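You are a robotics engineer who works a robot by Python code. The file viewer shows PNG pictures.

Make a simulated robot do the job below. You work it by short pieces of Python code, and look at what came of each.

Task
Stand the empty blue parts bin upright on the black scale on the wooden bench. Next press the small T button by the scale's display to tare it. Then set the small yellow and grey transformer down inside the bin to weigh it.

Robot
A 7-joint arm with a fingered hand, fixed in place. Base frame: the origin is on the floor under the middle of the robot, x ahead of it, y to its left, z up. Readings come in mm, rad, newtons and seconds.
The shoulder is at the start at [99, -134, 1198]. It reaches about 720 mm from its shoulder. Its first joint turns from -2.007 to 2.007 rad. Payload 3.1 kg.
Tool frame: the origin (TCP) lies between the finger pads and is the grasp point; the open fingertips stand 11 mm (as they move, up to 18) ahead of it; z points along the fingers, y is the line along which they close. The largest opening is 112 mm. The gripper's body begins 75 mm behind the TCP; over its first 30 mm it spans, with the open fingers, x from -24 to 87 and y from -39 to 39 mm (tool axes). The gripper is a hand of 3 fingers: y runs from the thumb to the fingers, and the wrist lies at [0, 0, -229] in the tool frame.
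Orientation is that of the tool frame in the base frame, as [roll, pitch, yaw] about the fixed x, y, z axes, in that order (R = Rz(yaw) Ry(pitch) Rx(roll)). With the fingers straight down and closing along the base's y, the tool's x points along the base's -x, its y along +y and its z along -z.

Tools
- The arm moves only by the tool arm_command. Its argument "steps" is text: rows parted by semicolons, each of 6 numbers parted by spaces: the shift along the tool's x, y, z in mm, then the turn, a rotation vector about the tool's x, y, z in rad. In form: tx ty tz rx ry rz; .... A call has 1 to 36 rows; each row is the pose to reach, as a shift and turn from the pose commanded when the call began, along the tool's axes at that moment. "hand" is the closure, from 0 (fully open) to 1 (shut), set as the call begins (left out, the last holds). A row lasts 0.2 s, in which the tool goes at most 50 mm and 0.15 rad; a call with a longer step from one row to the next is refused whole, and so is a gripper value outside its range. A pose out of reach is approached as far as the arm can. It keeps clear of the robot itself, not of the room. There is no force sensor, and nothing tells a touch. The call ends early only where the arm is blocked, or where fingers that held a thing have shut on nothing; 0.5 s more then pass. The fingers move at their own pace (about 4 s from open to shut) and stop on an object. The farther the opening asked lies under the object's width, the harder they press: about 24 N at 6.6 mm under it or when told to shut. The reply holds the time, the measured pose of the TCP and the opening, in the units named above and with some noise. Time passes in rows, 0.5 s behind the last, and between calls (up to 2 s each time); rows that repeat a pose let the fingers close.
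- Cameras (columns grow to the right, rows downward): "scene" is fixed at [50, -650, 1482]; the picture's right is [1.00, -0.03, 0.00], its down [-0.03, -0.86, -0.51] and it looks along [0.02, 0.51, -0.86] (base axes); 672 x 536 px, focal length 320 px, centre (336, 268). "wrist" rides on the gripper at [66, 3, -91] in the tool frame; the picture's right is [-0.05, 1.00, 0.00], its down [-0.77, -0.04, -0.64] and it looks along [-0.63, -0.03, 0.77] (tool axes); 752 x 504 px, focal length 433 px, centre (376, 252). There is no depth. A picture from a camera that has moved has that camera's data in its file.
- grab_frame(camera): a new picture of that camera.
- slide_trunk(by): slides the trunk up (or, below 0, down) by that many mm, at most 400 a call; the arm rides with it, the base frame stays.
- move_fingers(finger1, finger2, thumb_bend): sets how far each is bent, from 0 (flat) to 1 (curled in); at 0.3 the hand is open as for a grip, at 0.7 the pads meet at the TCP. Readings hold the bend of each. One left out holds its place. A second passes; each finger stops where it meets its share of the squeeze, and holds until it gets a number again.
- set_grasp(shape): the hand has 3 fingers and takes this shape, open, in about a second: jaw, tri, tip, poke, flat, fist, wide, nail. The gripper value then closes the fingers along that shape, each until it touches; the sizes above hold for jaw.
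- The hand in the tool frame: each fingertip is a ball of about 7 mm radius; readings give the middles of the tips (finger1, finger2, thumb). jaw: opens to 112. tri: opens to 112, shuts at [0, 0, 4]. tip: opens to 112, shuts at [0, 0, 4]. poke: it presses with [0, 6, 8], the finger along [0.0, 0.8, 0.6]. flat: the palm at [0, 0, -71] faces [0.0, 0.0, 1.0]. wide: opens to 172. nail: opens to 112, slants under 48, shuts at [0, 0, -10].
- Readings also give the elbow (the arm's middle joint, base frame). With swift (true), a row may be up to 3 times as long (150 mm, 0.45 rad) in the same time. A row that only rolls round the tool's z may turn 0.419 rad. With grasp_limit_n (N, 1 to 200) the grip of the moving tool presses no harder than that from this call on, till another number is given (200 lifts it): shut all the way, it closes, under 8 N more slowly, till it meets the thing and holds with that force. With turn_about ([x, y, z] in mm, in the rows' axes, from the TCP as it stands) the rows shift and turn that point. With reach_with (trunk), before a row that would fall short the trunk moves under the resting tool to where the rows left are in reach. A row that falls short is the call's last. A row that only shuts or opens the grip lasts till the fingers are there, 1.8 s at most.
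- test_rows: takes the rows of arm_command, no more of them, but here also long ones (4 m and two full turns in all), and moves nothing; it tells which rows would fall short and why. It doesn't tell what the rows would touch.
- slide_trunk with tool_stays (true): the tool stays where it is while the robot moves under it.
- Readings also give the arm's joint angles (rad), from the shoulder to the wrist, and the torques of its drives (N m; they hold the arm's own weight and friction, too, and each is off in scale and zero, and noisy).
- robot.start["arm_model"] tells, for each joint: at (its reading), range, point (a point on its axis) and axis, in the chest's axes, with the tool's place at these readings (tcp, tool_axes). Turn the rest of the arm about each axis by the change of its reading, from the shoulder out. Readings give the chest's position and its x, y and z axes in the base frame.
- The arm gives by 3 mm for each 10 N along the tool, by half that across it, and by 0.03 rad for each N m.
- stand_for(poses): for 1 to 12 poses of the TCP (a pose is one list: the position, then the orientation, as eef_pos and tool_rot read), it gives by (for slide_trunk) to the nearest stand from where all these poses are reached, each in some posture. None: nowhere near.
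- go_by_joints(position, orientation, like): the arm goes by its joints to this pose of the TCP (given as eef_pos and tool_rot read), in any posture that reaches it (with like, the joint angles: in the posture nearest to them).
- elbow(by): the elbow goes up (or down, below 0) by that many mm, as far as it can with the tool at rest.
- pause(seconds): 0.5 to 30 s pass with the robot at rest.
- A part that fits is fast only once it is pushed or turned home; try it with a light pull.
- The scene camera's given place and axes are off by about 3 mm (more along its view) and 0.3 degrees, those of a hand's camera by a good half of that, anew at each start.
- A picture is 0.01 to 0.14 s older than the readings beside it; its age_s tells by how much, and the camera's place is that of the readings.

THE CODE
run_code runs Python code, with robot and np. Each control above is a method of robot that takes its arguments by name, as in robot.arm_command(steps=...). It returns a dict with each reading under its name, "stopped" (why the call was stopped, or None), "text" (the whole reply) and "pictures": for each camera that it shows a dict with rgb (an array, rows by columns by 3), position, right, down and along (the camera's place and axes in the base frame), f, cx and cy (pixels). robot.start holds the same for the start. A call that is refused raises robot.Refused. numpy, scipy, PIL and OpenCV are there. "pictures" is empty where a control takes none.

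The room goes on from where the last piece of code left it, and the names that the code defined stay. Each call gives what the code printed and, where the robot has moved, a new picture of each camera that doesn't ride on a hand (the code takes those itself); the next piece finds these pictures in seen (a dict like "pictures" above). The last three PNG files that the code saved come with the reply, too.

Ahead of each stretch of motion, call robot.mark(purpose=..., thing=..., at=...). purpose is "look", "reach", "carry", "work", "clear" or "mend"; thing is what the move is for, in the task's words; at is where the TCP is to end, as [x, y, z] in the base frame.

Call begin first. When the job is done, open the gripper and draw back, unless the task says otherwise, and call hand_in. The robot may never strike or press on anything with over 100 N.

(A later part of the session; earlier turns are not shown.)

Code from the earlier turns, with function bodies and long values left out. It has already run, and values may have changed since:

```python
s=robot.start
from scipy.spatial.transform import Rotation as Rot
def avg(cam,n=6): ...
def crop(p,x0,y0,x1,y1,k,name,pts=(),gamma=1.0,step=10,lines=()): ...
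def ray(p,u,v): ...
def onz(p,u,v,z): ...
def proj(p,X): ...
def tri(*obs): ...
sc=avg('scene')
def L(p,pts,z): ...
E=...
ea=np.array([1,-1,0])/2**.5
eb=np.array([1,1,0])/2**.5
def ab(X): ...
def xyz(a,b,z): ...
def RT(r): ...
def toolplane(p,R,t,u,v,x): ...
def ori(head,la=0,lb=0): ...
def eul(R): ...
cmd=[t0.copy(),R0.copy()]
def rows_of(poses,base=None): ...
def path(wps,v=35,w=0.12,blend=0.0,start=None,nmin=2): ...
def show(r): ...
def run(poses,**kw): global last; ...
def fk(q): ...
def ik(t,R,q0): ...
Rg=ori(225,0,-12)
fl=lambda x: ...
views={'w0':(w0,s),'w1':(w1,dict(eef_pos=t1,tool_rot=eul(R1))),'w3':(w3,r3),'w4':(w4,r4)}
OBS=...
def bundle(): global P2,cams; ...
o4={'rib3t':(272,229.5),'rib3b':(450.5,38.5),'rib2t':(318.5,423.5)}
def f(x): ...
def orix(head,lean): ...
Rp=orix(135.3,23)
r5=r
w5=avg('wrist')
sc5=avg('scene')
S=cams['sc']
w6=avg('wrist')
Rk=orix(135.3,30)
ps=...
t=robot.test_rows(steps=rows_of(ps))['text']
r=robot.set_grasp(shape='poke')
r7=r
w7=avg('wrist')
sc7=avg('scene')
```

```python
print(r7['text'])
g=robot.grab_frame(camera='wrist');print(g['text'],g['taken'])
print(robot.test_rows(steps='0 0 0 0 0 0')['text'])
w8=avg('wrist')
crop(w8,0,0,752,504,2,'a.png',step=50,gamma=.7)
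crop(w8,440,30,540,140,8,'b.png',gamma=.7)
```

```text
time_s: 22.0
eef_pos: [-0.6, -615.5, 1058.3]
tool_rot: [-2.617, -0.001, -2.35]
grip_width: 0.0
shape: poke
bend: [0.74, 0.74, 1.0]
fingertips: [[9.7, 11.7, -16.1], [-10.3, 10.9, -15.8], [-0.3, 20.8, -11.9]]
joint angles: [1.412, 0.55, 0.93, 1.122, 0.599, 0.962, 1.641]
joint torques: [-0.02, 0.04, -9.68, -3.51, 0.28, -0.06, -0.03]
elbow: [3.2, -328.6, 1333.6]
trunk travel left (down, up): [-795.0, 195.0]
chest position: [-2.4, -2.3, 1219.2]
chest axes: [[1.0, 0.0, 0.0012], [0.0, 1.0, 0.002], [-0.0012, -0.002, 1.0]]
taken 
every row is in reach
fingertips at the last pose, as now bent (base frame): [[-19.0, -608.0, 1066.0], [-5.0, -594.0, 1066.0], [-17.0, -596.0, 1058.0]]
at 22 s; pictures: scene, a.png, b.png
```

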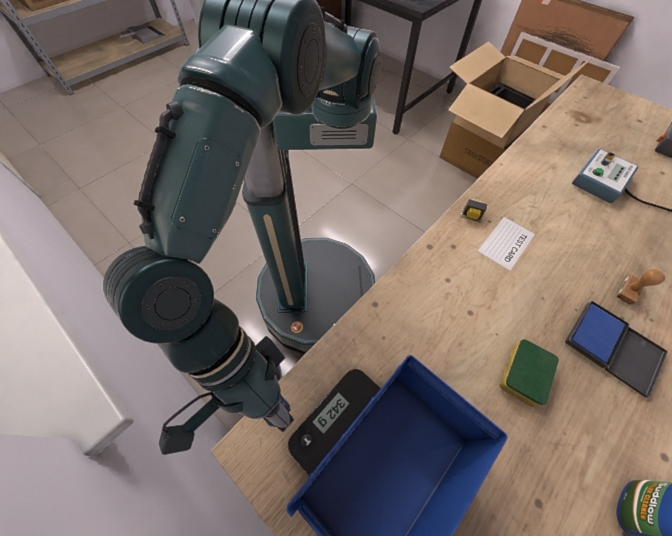

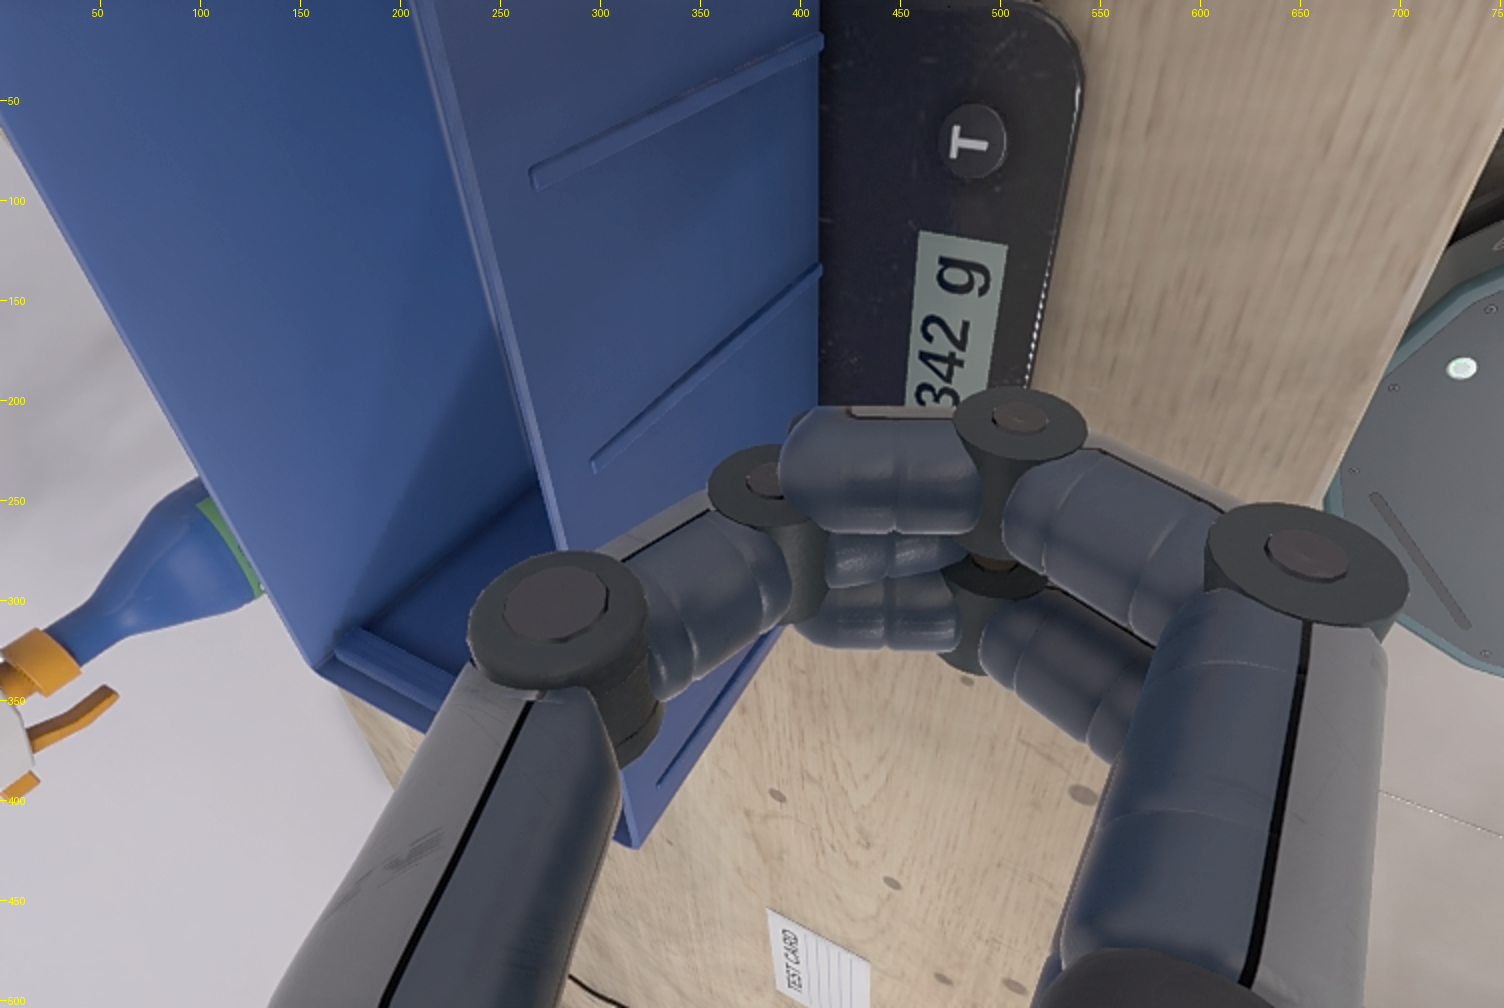

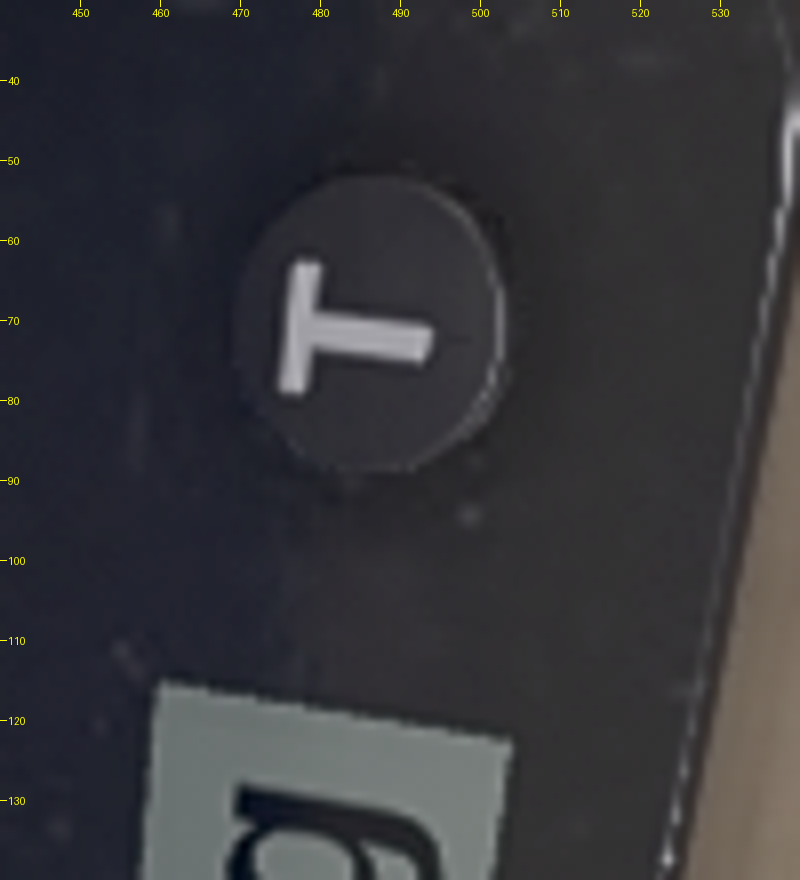

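```python
views['w7']=(w7,r7);OBS['T'].append(('w7',485.8,70.3));OBS['d2'].append(('w7',459.7,115));OBS['d1'].append(('w7',504.2,122.5))
bx,mk=bundle();S=cams['sc']
for k in('T','d1','d3','d4','knot','knot2','card1'): print(k,ab(P2[k]))
r=run(path([(xyz(449,-434.5,960),Rk)],v=25));r9=r
w9=avg('wrist')
crop(w9,0,0,752,504,2,'a.png',step=50,gamma=.7,pts=[proj(w9,P2['T'])])
```

```text
cost 11.948380905000139 174 [ 2.551 -1.288 -0.699 -0.002 -0.007  0.002  1.723  0.56   0.179 -0.002
  0.002  0.001]
T [ 452.3 -435.4  917.5]
d1 [ 439.8 -410.5  916.5]
d3 [ 464.  -349.9  916.7]
d4 [ 439.8 -350.   917.1]
knot [438.3 165.  901.5]
knot2 [416.4  46.4 901.3]
card1 [461.2  73.2 902.6]
stopped None t 24.3 pos [11.0, -621.9, 958.3] ab [ 447.5 -432.   958.3] rot [-2.617, 0.001, -2.35] w 0.0
 q [1.412, 0.52, 1.192, 1.056, 0.698, 0.791, 1.513] tau [-0.31, 0.39, -10.31, -3.03, 0.24, -0.06, -0.02] 
 tips [[10.6, 10.5, -28.0], [-10.5, 10.4, -28.1], [0.4, 0.4, 2.3]] bend [0.8, 0.8, 0.35] chest [-2.3, -2.4, 1219.2]
 err [ 0.7  2.8 -1.7] [ 0.001 -0.001 -0.   ]
at 24 s; pictures: scene, a.png
```

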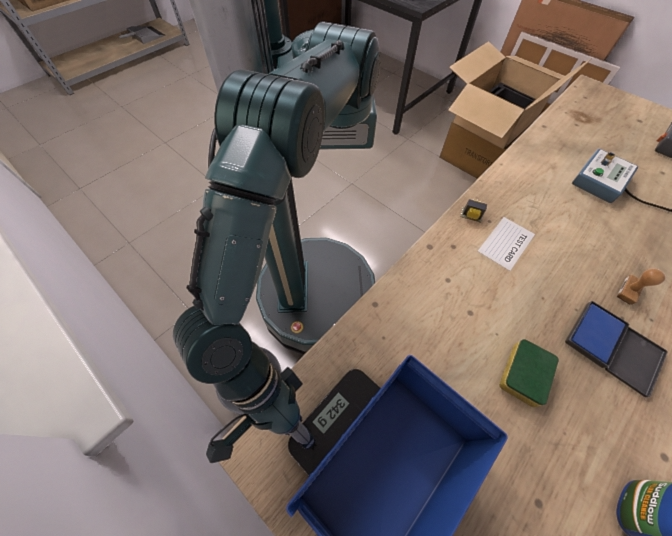

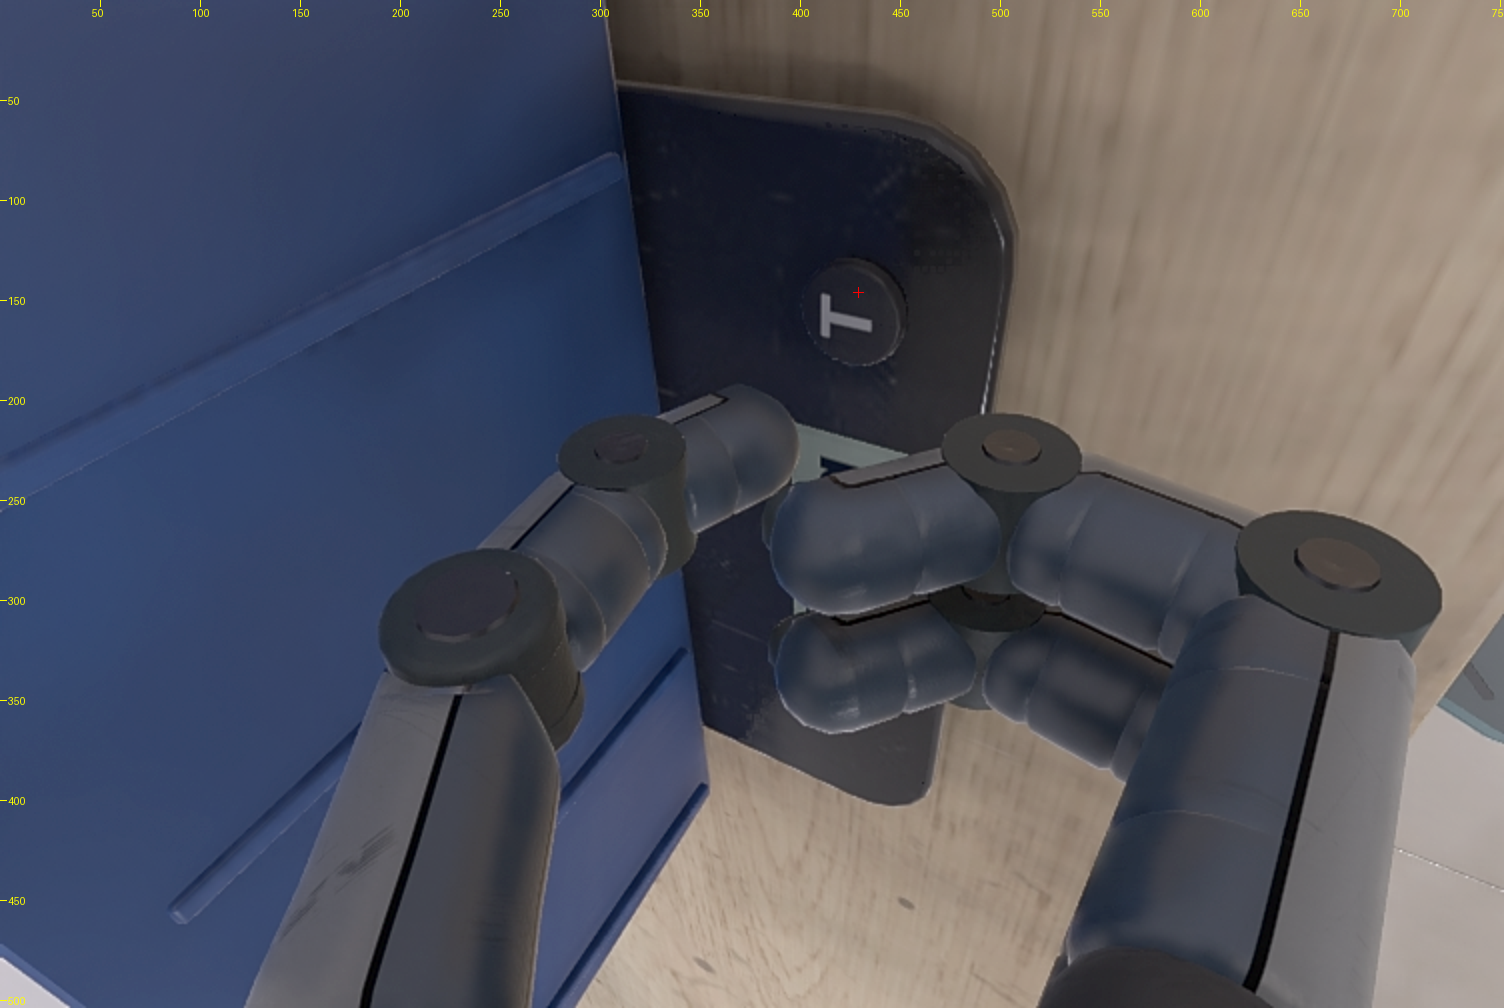

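```python
views['w9']=(w9,r9);OBS['T'].append(('w9',426,157))
bx,mk=bundle();S=cams['sc']
print(bx[12+6*(len(views)-1):18+6*(len(views)-1)])
for k in('T','d1','d3','d4'): print(k,ab(P2[k]))
R9,t9=RT(r9)
def cal(p,r): return mk(p,bx[6:12],RT(r)[0])
w9c=cal(w9,r9)
print('T by w9',[ab(onz(w9c,426,157,z)) for z in(917,919,921)])
tip=R9@np.array([0,0.3,3])+t9;print('tip',ab(tip),proj(w9c,tip),proj(w9,tip))
print([toolplane(w9c,R9,t9,506,223,19)])
print(robot.test_rows(steps='0 0 0 0 0 0')['text'], cmd[1]@np.array(r9['fingertips'][2])+cmd[0])
```

```text
cost 13.66923706667544 182 [ 2.211 -0.768 -1.035 -0.001 -0.007  0.001  1.358  0.537  0.004 -0.003
  0.001  0.001]
[ 0.445  0.028  0.162 -0.     0.001 -0.   ]
T [ 451.7 -434.7  919.3]
d1 [ 439.3 -410.   918. ]
d3 [ 463.8 -349.6  917.8]
d4 [ 439.7 -349.6  918.1]
T by w9 [array([ 452.7, -432.7,  917. ]), array([ 451.8, -433.8,  919. ]), array([ 450.9, -435. ,  921. ])]
tip [ 448.8 -432.   955.6] (np.float64(378.61619023660506), np.float64(223.37569066160762)) (np.float64(381.08624732802133), np.float64(218.84911805734518))
[array([ 19. ,  25.1, -25.1])]
every row is in reach
fingertips at the last pose, as now bent (base frame): [[-13.0, -614.0, 979.0], [1.0, -600.0, 979.0], [11.0, -624.0, 957.0]] [  10.543 -625.578  957.808]
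at 24 s; pictures: scene
```

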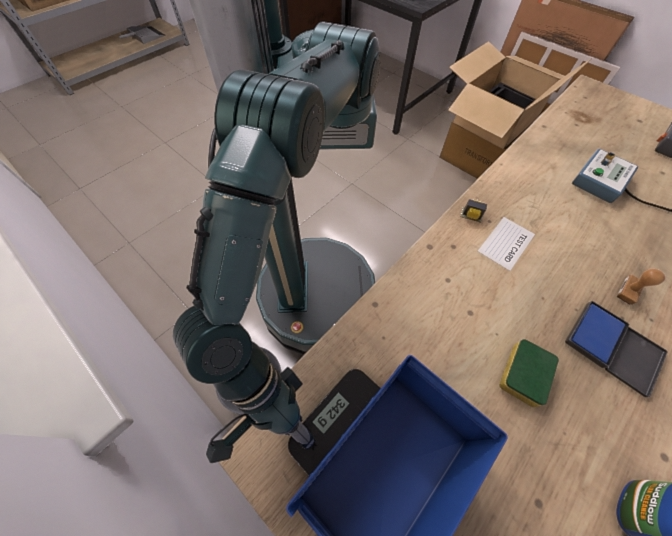

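```python
robot.mark(purpose='work',thing='T button',at=fl(xyz(451,-435.5,926)))
ps=[(xyz(a,b,z),Rk) for a,b,z in [(450,-435,950),(451,-435.5,939),(451,-435.5,932),(451,-435.5,928.5),(451,-435.5,926),(451,-435.5,925.8),(451,-435.5,931),(449,-435,944),(446,-433,962)]]
r=run(ps);r10=r
w10=avg('wrist');sc10=avg('scene')
crop(w10,0,0,752,504,1,'a.png',step=50,gamma=.7)
crop(sc10,220,320,540,536,4,'b.png',gamma=.7)
```

```text
stopped None t 26.6 pos [9.7, -620.1, 962.5] ab [ 445.3 -431.6  962.5] rot [-2.617, -0.001, -2.35] w 0.0
 q [1.407, 0.531, 1.176, 1.072, 0.696, 0.794, 1.51] tau [0.08, 0.16, -10.03, -3.21, 0.17, 0.06, 0.03] 
 tips [[10.6, 10.5, -28.0], [-9.7, 8.9, -29.0], [0.4, 0.4, 2.3]] bend [0.8, 0.81, 0.34] chest [-2.3, -2.3, 1219.2]
 err [0.5 1.4 0.5] [ 0.001  0.    -0.001]
at 27 s; pictures: scene, a.png, b.png
```

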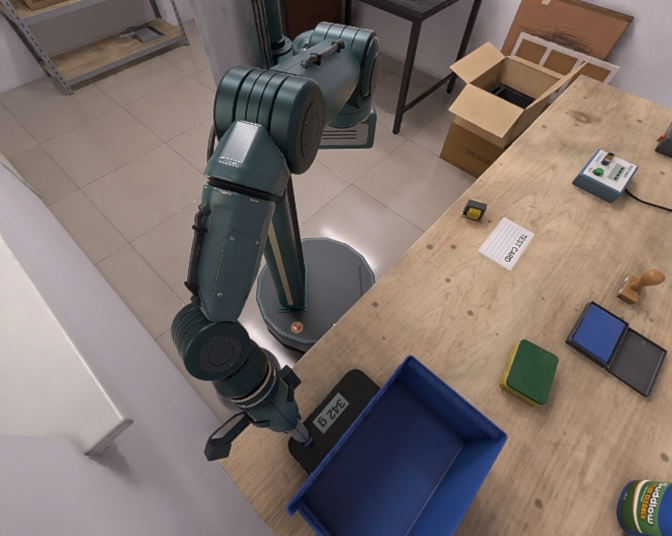

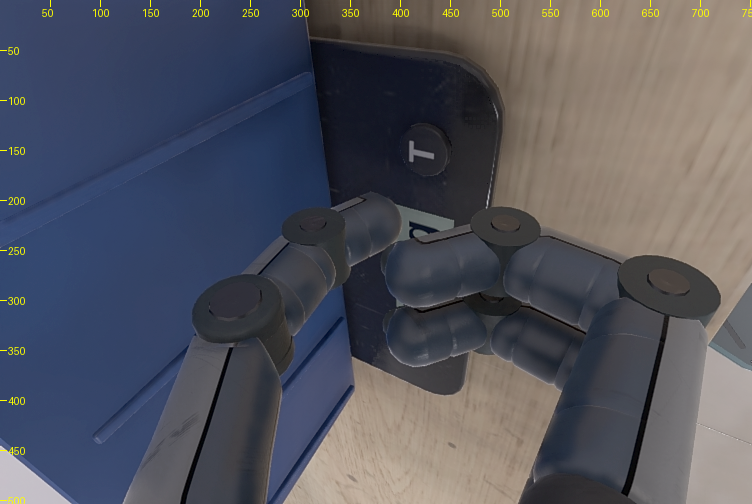

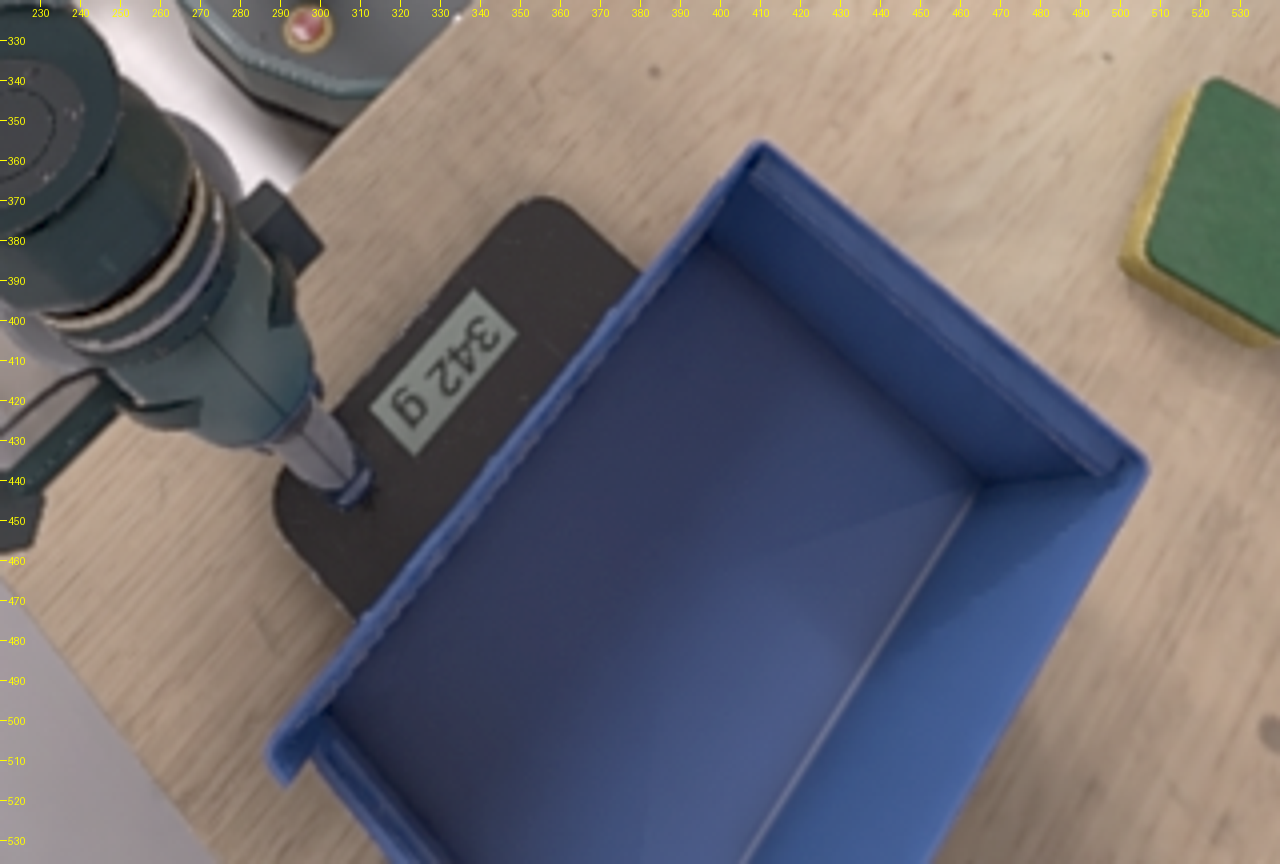

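```python
r=robot.pause(seconds=1.0);show(r)
sc10=avg('scene')
crop(sc10,260,360,400,480,6,'b.png',gamma=.7)
```

```text
stopped None t 27.6 pos [9.7, -620.1, 962.3] ab [ 445.3 -431.6  962.3] rot [-2.617, 0.001, -2.35] w 0.0
 q [1.408, 0.531, 1.176, 1.07, 0.698, 0.794, 1.508] tau [-0.17, 0.2, -10.1, -3.21, 0.27, -0.01, -0.02] 
 tips [[10.6, 10.5, -28.0], [-9.7, 8.9, -29.0], [0.4, 0.4, 2.3]] bend [0.8, 0.81, 0.34] chest [-2.3, -2.4, 1219.2]
 err [0.5 1.4 0.3] [ 0.001 -0.001 -0.   ]
at 28 s; pictures: scene, b.png
```

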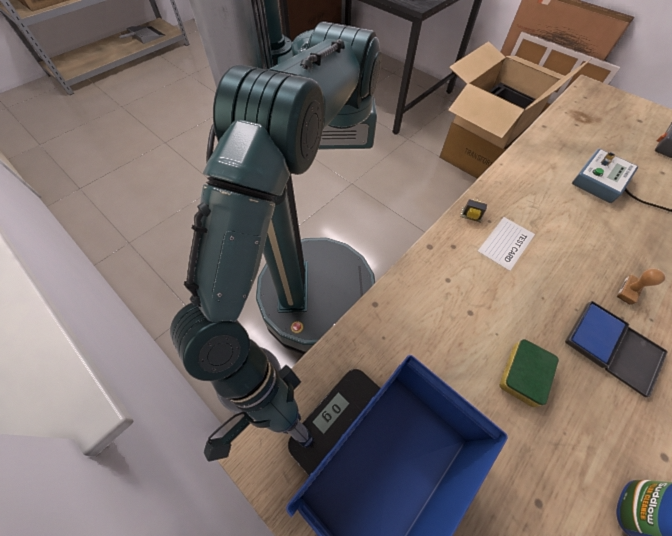

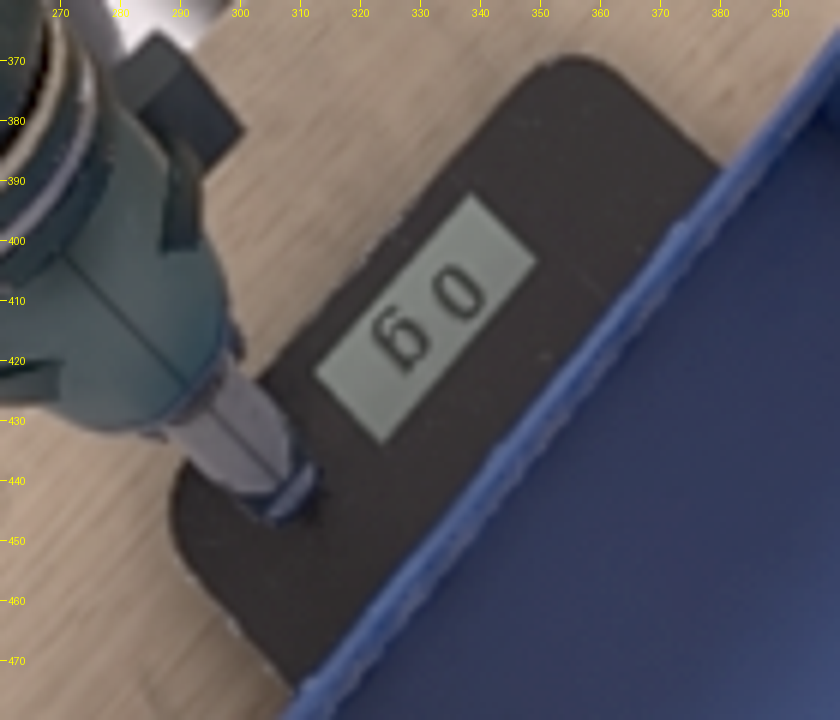

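```python
for a,b in [((461,217),(562,377)),((480.5,222.5),(542,395.3))]: print('base',tri((S,*a),(cams['w0'],*b)))
for z in(935,940,945): print(z,[x.round(1) for x in L(S,[(469.3,199),(487,204),(485.5,210),(467,204.7)],z)])
th=np.linspace(0,2*np.pi,24,endpoint=False)
def ring(rx,ry,z): return np.c_[rx*np.cos(th),ry*np.sin(th),np.full(len(th),z)]
def box(lo,hi,n=4): return np.array([[x,y,z] for x in np.linspace(lo[0],hi[0],n) for y in np.linspace(lo[1],hi[1],n) for z in np.linspace(lo[2],hi[2],n)])
body=np.vstack([ring(22,39,-71),ring(27,39,-90),ring(33,39,-110),ring(38,39,-130),ring(42,42,-155),ring(45,45,-180)])
bxs=np.vstack([box([-52,-12,-130],[-30,12,-100],2),box([58,-14,-112],[87,18,-82],2)])
for nm,p,r_,c in[('a.png',sc7,r7,(130,290,320,470,5)),('b.png',sc,s,(90,60,270,310,4)),('c.png',sc5,r5,(250,300,410,470,5))]:
    R,t=RT(r_);crop(p,*c,nm,pts=[proj(S,R@q+t) for q in np.vstack([body[::2],bxs])],gamma=.6)
```

```text
base (array([ 363.8, -178.6,  902.8]), [0.3, 0.3])
base (array([ 404.1, -197.4,  904.2]), [0.1, 0.1])
935 [array([ 377.6, -153.3,  935. ]), array([ 414.1, -169.4,  935. ]), array([ 405.9, -186.8,  935. ]), array([ 368.2, -170.2,  935. ])]
940 [array([ 374.7, -157.9,  940. ]), array([ 410.8, -173.8,  940. ]), array([ 402.6, -191.1,  940. ]), array([ 365.3, -174.6,  940. ])]
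945 [array([ 371.7, -162.5,  945. ]), array([ 407.5, -178.2,  945. ]), array([ 399.4, -195.3,  945. ]), array([ 362.4, -179. ,  945. ])]
at 28 s; pictures: a.png, b.png, c.png
```

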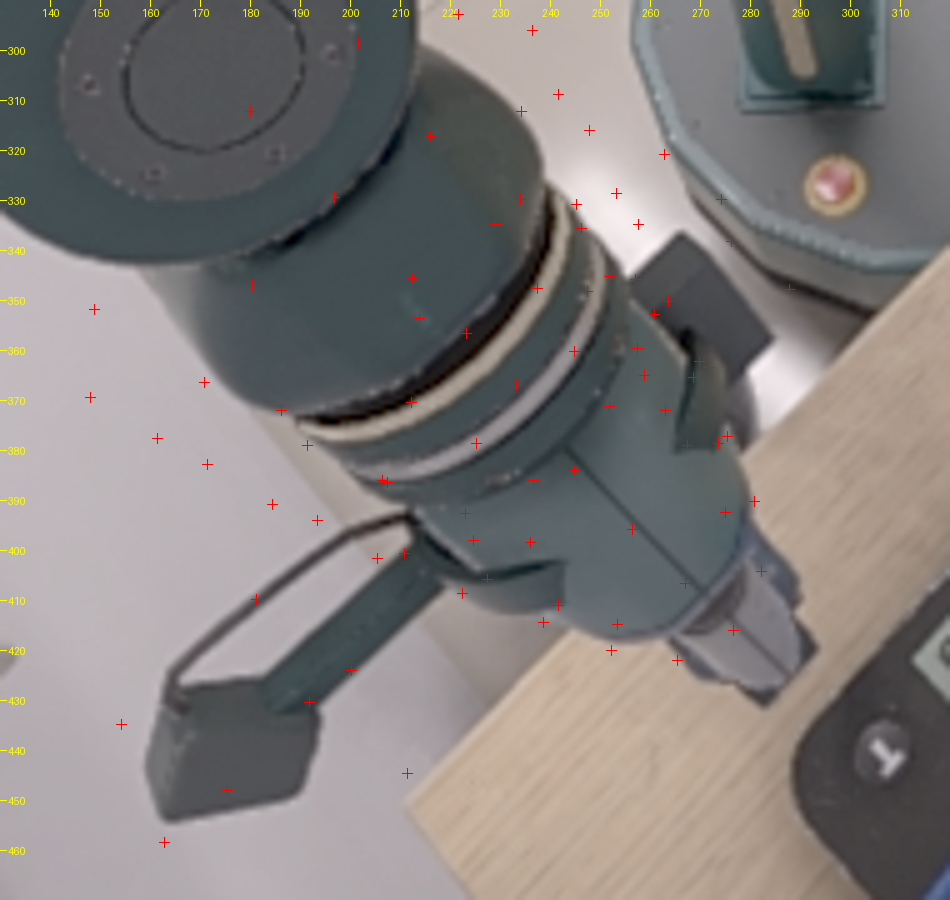

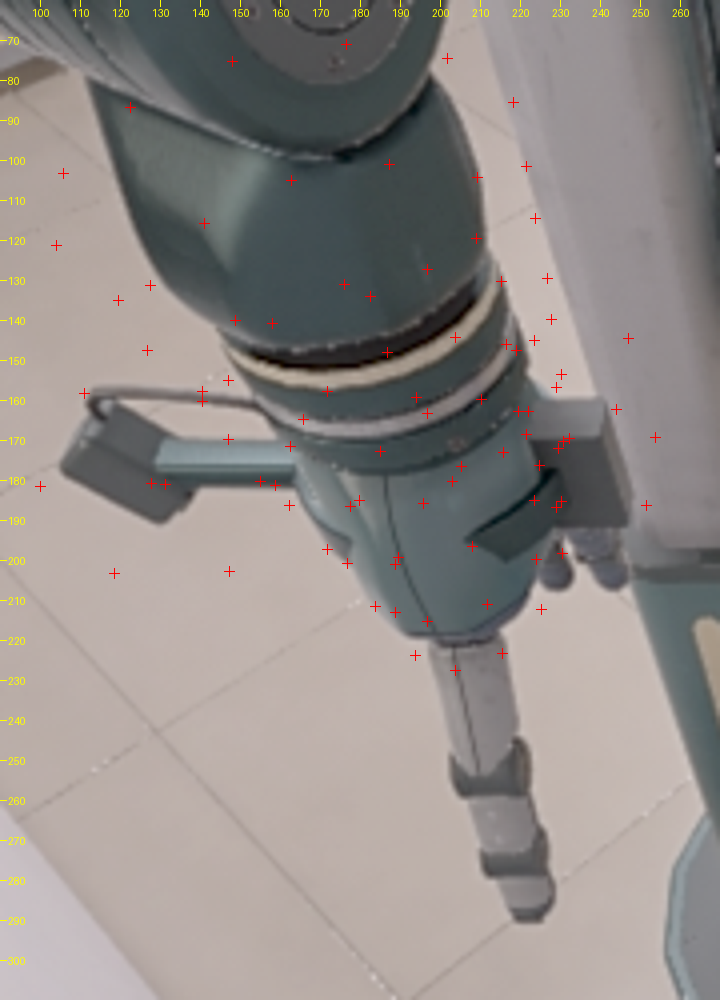

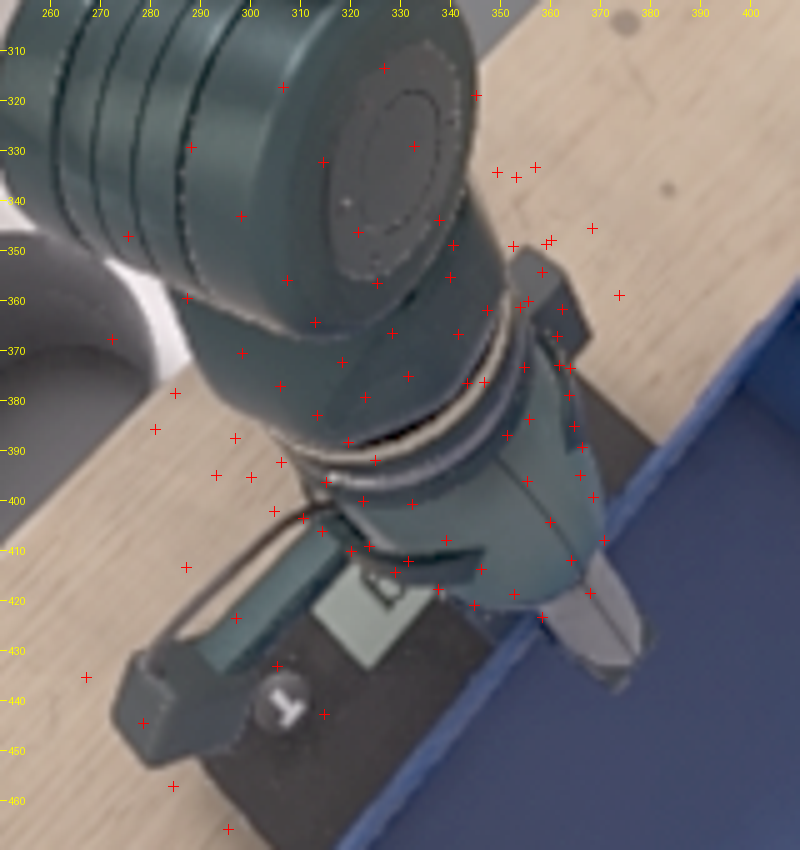

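```python
print('bin rim',[ab(onz(S,u,v,1040)) for u,v in[(410,355),(507.5,436),(286.5,508)]])
body=np.vstack([ring(22,39,-71),ring(25,39,-80),ring(27,39,-90),ring(28,39,-100),ring(30,39,-110),ring(32,39,-120),ring(33,34,-130),ring(35,35,-145),ring(40,40,-160),ring(45,45,-180)])
bxs=np.vstack([box([-47,-12,-120],[-24,12,-82],4),box([58,-14,-112],[87,18,-80],4)])
def seg(a,b,n=5): return np.linspace(a,b,n)
fing=[]
for x,sg in[(10,1),(-10,1),(0,-1)]:
    J=np.array([[x,30*sg,-71],[x,50*sg,-36],[x,42*sg,-11],[x,36*sg,4]],float)
    for i in range(3): fing.append(seg(J[i],J[i+1]))
fing=np.vstack(fing)
HP=np.vstack([body,bxs,fing]);HR=np.r_[np.zeros(len(body)+len(bxs)),np.full(len(fing),9.)]
walls=[([486,-497,917],[494,-261,1041]),([632,-497,917],[640,-261,1041]),([489,-266,917],[637,-261,1041]),([489,-276,1015],[637,-261,1035]),([489,-497,917],[637,-484,985]),([489,-497,917],[503,-486,1041]),([623,-497,917],[637,-486,1041])]
AB=np.array([ea,eb,[0,0,1]])
def clear(t,R):
    X=(HP@R.T+t)@AB.T;m=1e9
    for lo,hi in walls:
        d=np.maximum(np.array(lo)-X,X-np.array(hi));dd=np.linalg.norm(np.maximum(d,0),axis=1)+np.minimum(d.max(1),0)-HR
        m=min(m,dd.min())
    return m
def oriy(head,lean): return ori(head)@Rot.from_rotvec([0,np.radians(lean),0]).as_matrix()
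res=[]
for head in range(135,230,10):
  for lean in(14,17,20,23,26):
    R=oriy(head,lean)
    for a in range(550,585,4):
      for b in range(-380,-335,10):
        t=xyz(a,b,943);wr=t-229*R[:,2];d=np.hypot(wr[0]-59,wr[1]+1)
        if d<586: res.append((round(min(clear(t+[0,0,dz],R) for dz in(0,20,50)),1),head,lean,a,b,round(d)))
res.sort(reverse=True)
for b in range(-380,-335,10): print([x for x in res if x[4]==b][:4])
```

```text
bin rim [array([ 490.8, -262. , 1040. ]), array([ 637.5, -260.7, 1040. ]), array([ 492.1, -493.5, 1040. ])]
[(np.float64(13.8), 175, 26, 578, -380, 583), (np.float64(13.6), 165, 26, 574, -380, 586), (np.float64(11.3), 165, 26, 570, -380, 583), (np.float64(9.8), 175, 26, 574, -380, 580)]
[(np.float64(13.6), 175, 26, 578, -370, 578), (np.float64(12.9), 175, 23, 574, -370, 585), (np.float64(11.9), 175, 26, 582, -370, 581), (np.float64(9.8), 175, 26, 574, -370, 574)]
[(np.float64(10.3), 185, 23, 582, -360, 583), (np.float64(8.0), 175, 20, 566, -360, 583), (np.float64(7.6), 185, 26, 582, -360, 572), (np.float64(7.2), 185, 23, 578, -360, 580)]
[(np.float64(7.8), 175, 17, 562, -350, 585), (np.float64(7.7), 185, 20, 578, -350, 585), (np.float64(7.0), 185, 20, 574, -350, 582), (np.float64(6.9), 185, 23, 582, -350, 577)]
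[(np.float64(5.7), 185, 17, 570, -340, 584), (np.float64(5.2), 195, 20, 582, -340, 583), (np.float64(4.2), 195, 20, 578, -340, 579), (np.float64(4.2), 185, 17, 566, -340, 581)]
at 28 s; pictures: none, as the robot has not moved
```

```python
Rt=oriy(245.5,24);ct=np.array([389,-174,922.])
pre=ct-Rt[:,2]*30+[0,0,60]
ps=path([(xyz(428,-385,1005),orix(140,28)),(pre,Rt)],v=40,w=.125,blend=1)
print(len(ps),robot.test_rows(steps=rows_of(ps+[(ct,Rt)]))['text'])
print([round(clear(*p)) for p in ps])
q=np.array(last['joint angles'])
for t,R in ps+[(ct+[0,0,40],Rt),(ct,Rt)]:
    q,e=ik(t,R,q);print(q.round(2),round(e,1))
```

```text
18 every row is in reach
fingertips at the last pose, as now bent (base frame): [[383.0, -180.0, 950.0], [366.0, -172.0, 942.0], [390.0, -173.0, 918.0]]
[2, 11, 18, 22, 26, 38, 70, 80, 89, 112, 146, 184, 214, 245, 278, 313, 348, 360]
[1.38 0.56 1.12 1.14 0.69 0.8  1.49] 0.0
[1.3  0.66 0.98 1.33 0.69 0.79 1.4 ] 0.0
[1.21 0.75 0.87 1.49 0.71 0.76 1.26] 0.0
[1.12 0.84 0.79 1.65 0.77 0.72 1.07] 0.0
[1.02 0.93 0.73 1.78 0.82 0.67 0.88] 0.0
[0.92 1.02 0.67 1.9  0.88 0.64 0.7 ] 0.0
[0.82 1.11 0.62 2.01 0.94 0.6  0.52] 0.0
[0.71 1.2  0.57 2.1  0.99 0.57 0.35] 0.0
[0.6  1.28 0.53 2.19 1.05 0.55 0.19] 0.0
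[0.48 1.36 0.5  2.26 1.11 0.52 0.04] 0.0
[ 0.35  1.43  0.47  2.32  1.17  0.49 -0.1 ] 0.0
[ 0.22  1.5   0.44  2.37  1.24  0.46 -0.23] 0.0
[ 0.08  1.55  0.42  2.41  1.31  0.43 -0.35] 0.0
[-0.07  1.59  0.4   2.43  1.39  0.4  -0.45] 0.0
[-0.21  1.61  0.4   2.44  1.46  0.36 -0.53] 0.0
[-0.35  1.62  0.39  2.43  1.53  0.31 -0.58] 0.0
[-0.48  1.6   0.39  2.42  1.59  0.26 -0.62] 0.0
[-0.52  1.59  0.4   2.41  1.6   0.24 -0.63] 0.0
[-0.77  1.79  0.69  2.16  1.81  0.24 -0.8 ] 0.0
[-0.94  1.94  0.88  1.99  1.95  0.24 -0.92] 0.0
at 28 s; pictures: scene
```

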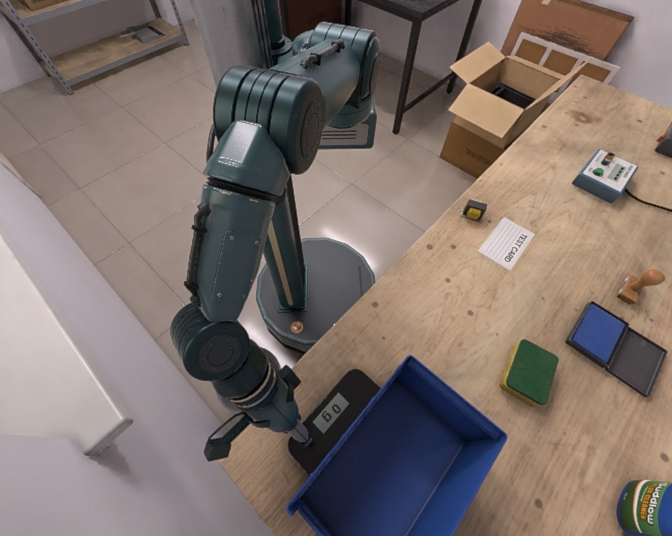

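```python
robot.mark(purpose='reach',thing='yellow and grey transformer',at=fl(ct))
r=run(ps)
w11=avg('wrist');r11=r
if not r['stopped']:
    r=robot.set_grasp(shape='jaw');show(r)
w12=avg('wrist');r12=r
crop(w12,0,0,752,504,2,'a.png',step=50,gamma=.8,pts=[proj(cal(w12,r12),ct)])
```

```text
stopped None t 32.5 pos [379.1, -166.7, 1007.4] ab [ 385.9  150.2 1007.4] rot [3.135, -0.419, -0.426] w 0.0
 q [-0.62, 1.674, 0.442, 2.342, 1.534, 0.239, -0.548] tau [-0.02, 0.49, -5.64, -2.11, 0.04, 0.18, -0.05] 
 tips [[10.6, 10.5, -28.0], [-9.7, 8.9, -29.0], [0.4, 0.4, 2.3]] bend [0.8, 0.81, 0.34] chest [1.2, 1.1, 1218.8]
 err [ 1.2  2.2 -2. ] [-0.006  0.    -0.001]
stopped None t 33.4 pos [379.1, -166.7, 1007.3] ab [ 385.9  150.2 1007.3] rot [3.135, -0.419, -0.426] w 110.1
 q [-0.62, 1.674, 0.442, 2.342, 1.534, 0.239, -0.548] tau [-0.15, 0.21, -6.03, -1.97, 0.07, 0.16, -0.01] 
 tips [[9.3, 59.8, 5.6], [-10.4, 58.6, 4.9], [-0.4, -60.8, 4.1]] bend [0.32, 0.32, 0.31] chest [1.3, 1.1, 1218.8]
 err [ 1.2  2.2 -2.1] [-0.006  0.    -0.001]
at 33 s; pictures: scene, a.png
```

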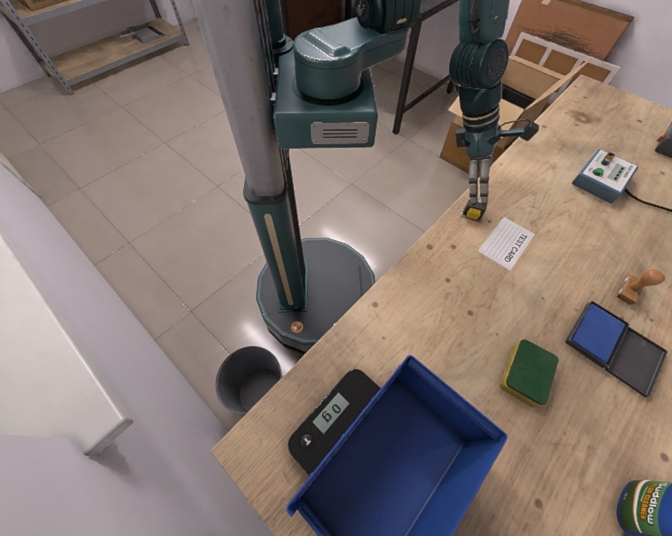

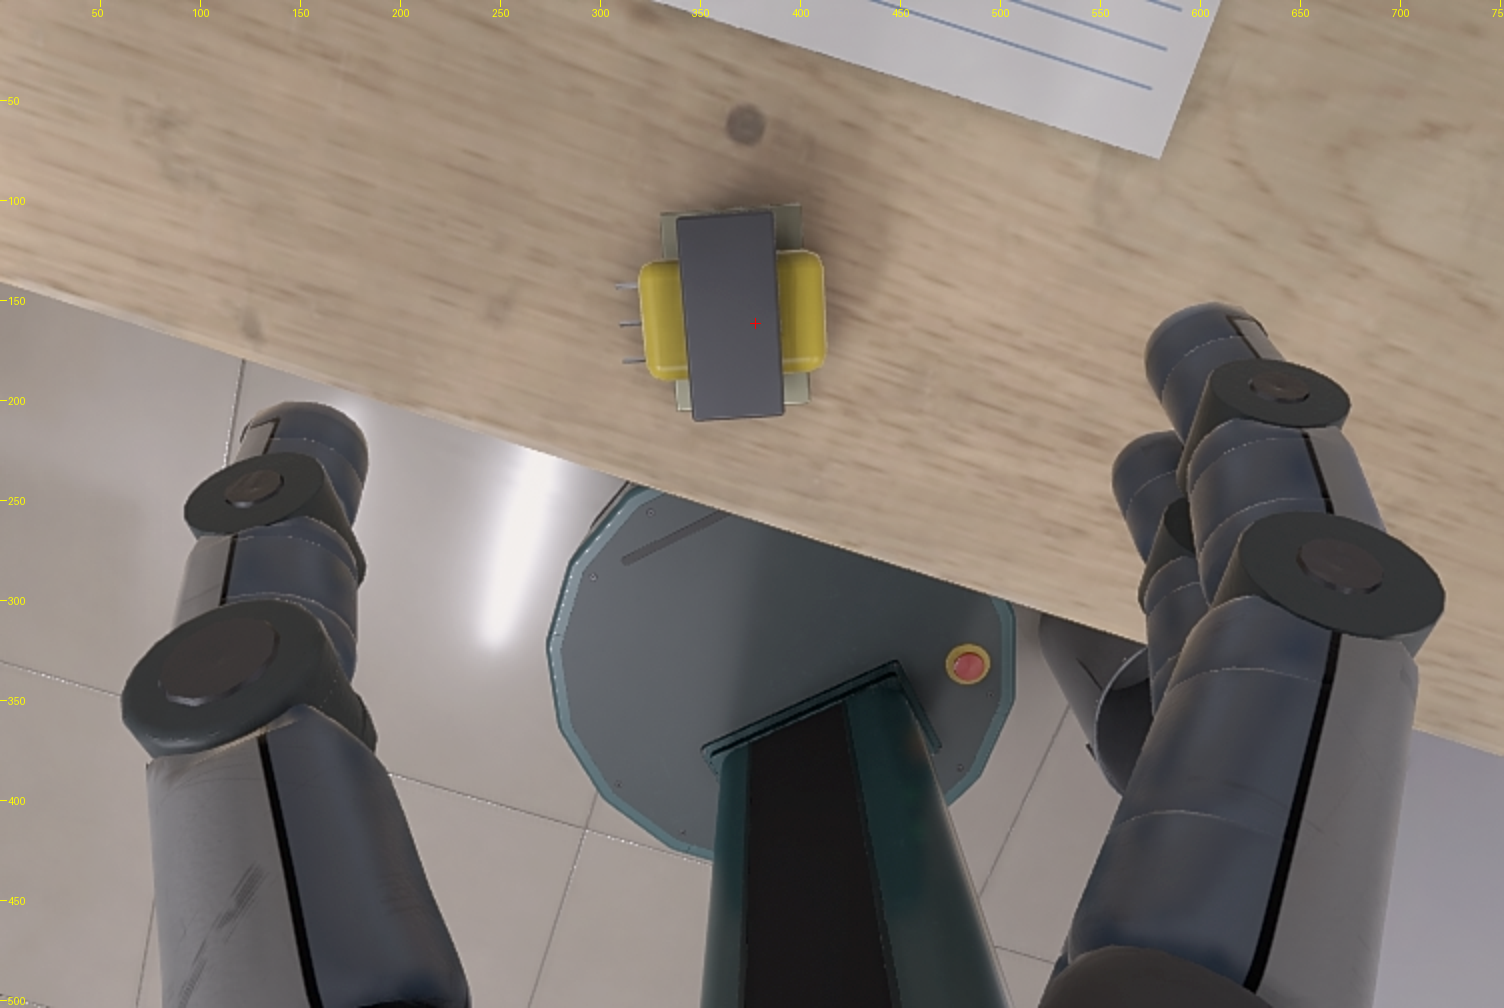

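```python
views['w12']=(w12,r12);OBS['knot'].append(('w12',372.7,62.2));OBS['card1'].append(('w12',580,79.8))
OBS['c1']=[('sc',469.3,199),('w12',346.5,210.5)]
OBS['c2']=[('sc',487,204),('w12',338.3,108.5)]
OBS['c3']=[('sc',485.5,210),('w12',386.5,105.5)]
OBS['c4']=[('sc',467,204.7),('w12',392.3,207.7)]
OBS['b1']=[('sc',461,217),('w0',562,377),('w12',405,201.5)]
OBS['b2']=[('sc',480.5,222.5),('w0',542,395.3),('w12',400.5,101.5)]
bx,mk=bundle();S=cams['sc'];W=cal(w12,r12)
for k in('knot','card1','c1','c2','c3','c4','b1','b2','d1'): print(k,P2[k].round(1))
for a,b in[((473.2,199.2),(313,180.7)),((477,200),(311,162)),((480.5,201.2),(309,143.3))]: print('pin',tri((S,*a),(cams['w12'],*b)))
print('coil top corners',tri((S,470.5,211),(cams['w12'],410,183)),tri((S,480.5,213),(cams['w12'],409,128)))
crop(w12,290,85,440,230,7,'a.png',gamma=.8)
crop(sc,455,190,495,230,24,'b.png',gamma=.8)
```

```text
cost 18.50920024546631 220 [ 2.006 -1.307 -0.315 -0.001 -0.008 -0.001  1.479  0.461  0.193 -0.002
  0.001 -0.   ]
knot [ 429.6 -191.8  900. ]
card1 [ 379.1 -273.5  902. ]
c1 [ 378.  -153.8  936.3]
c2 [ 415.7 -170.   935.4]
c3 [ 408.  -187.7  935.3]
c4 [ 370.2 -171.5  935.4]
b1 [ 364.7 -176.8  901.4]
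b2 [ 408.1 -195.5  901.1]
d1 [  20.8 -600.7  917.6]
pin (array([ 394.8, -144.8,  924.3]), [0.3, 0.3])
pin (array([ 402.4, -148.2,  925.3]), [0.2, 0.2])
pin (array([ 409.9, -151.3,  924.6]), [0.0, 0.0])
coil top corners (array([ 376. , -183.2,  929. ]), [0.8, 0.8]) (array([ 396.1, -192.2,  931.3]), [0.1, 0.1])
at 33 s; pictures: a.png, b.png
```

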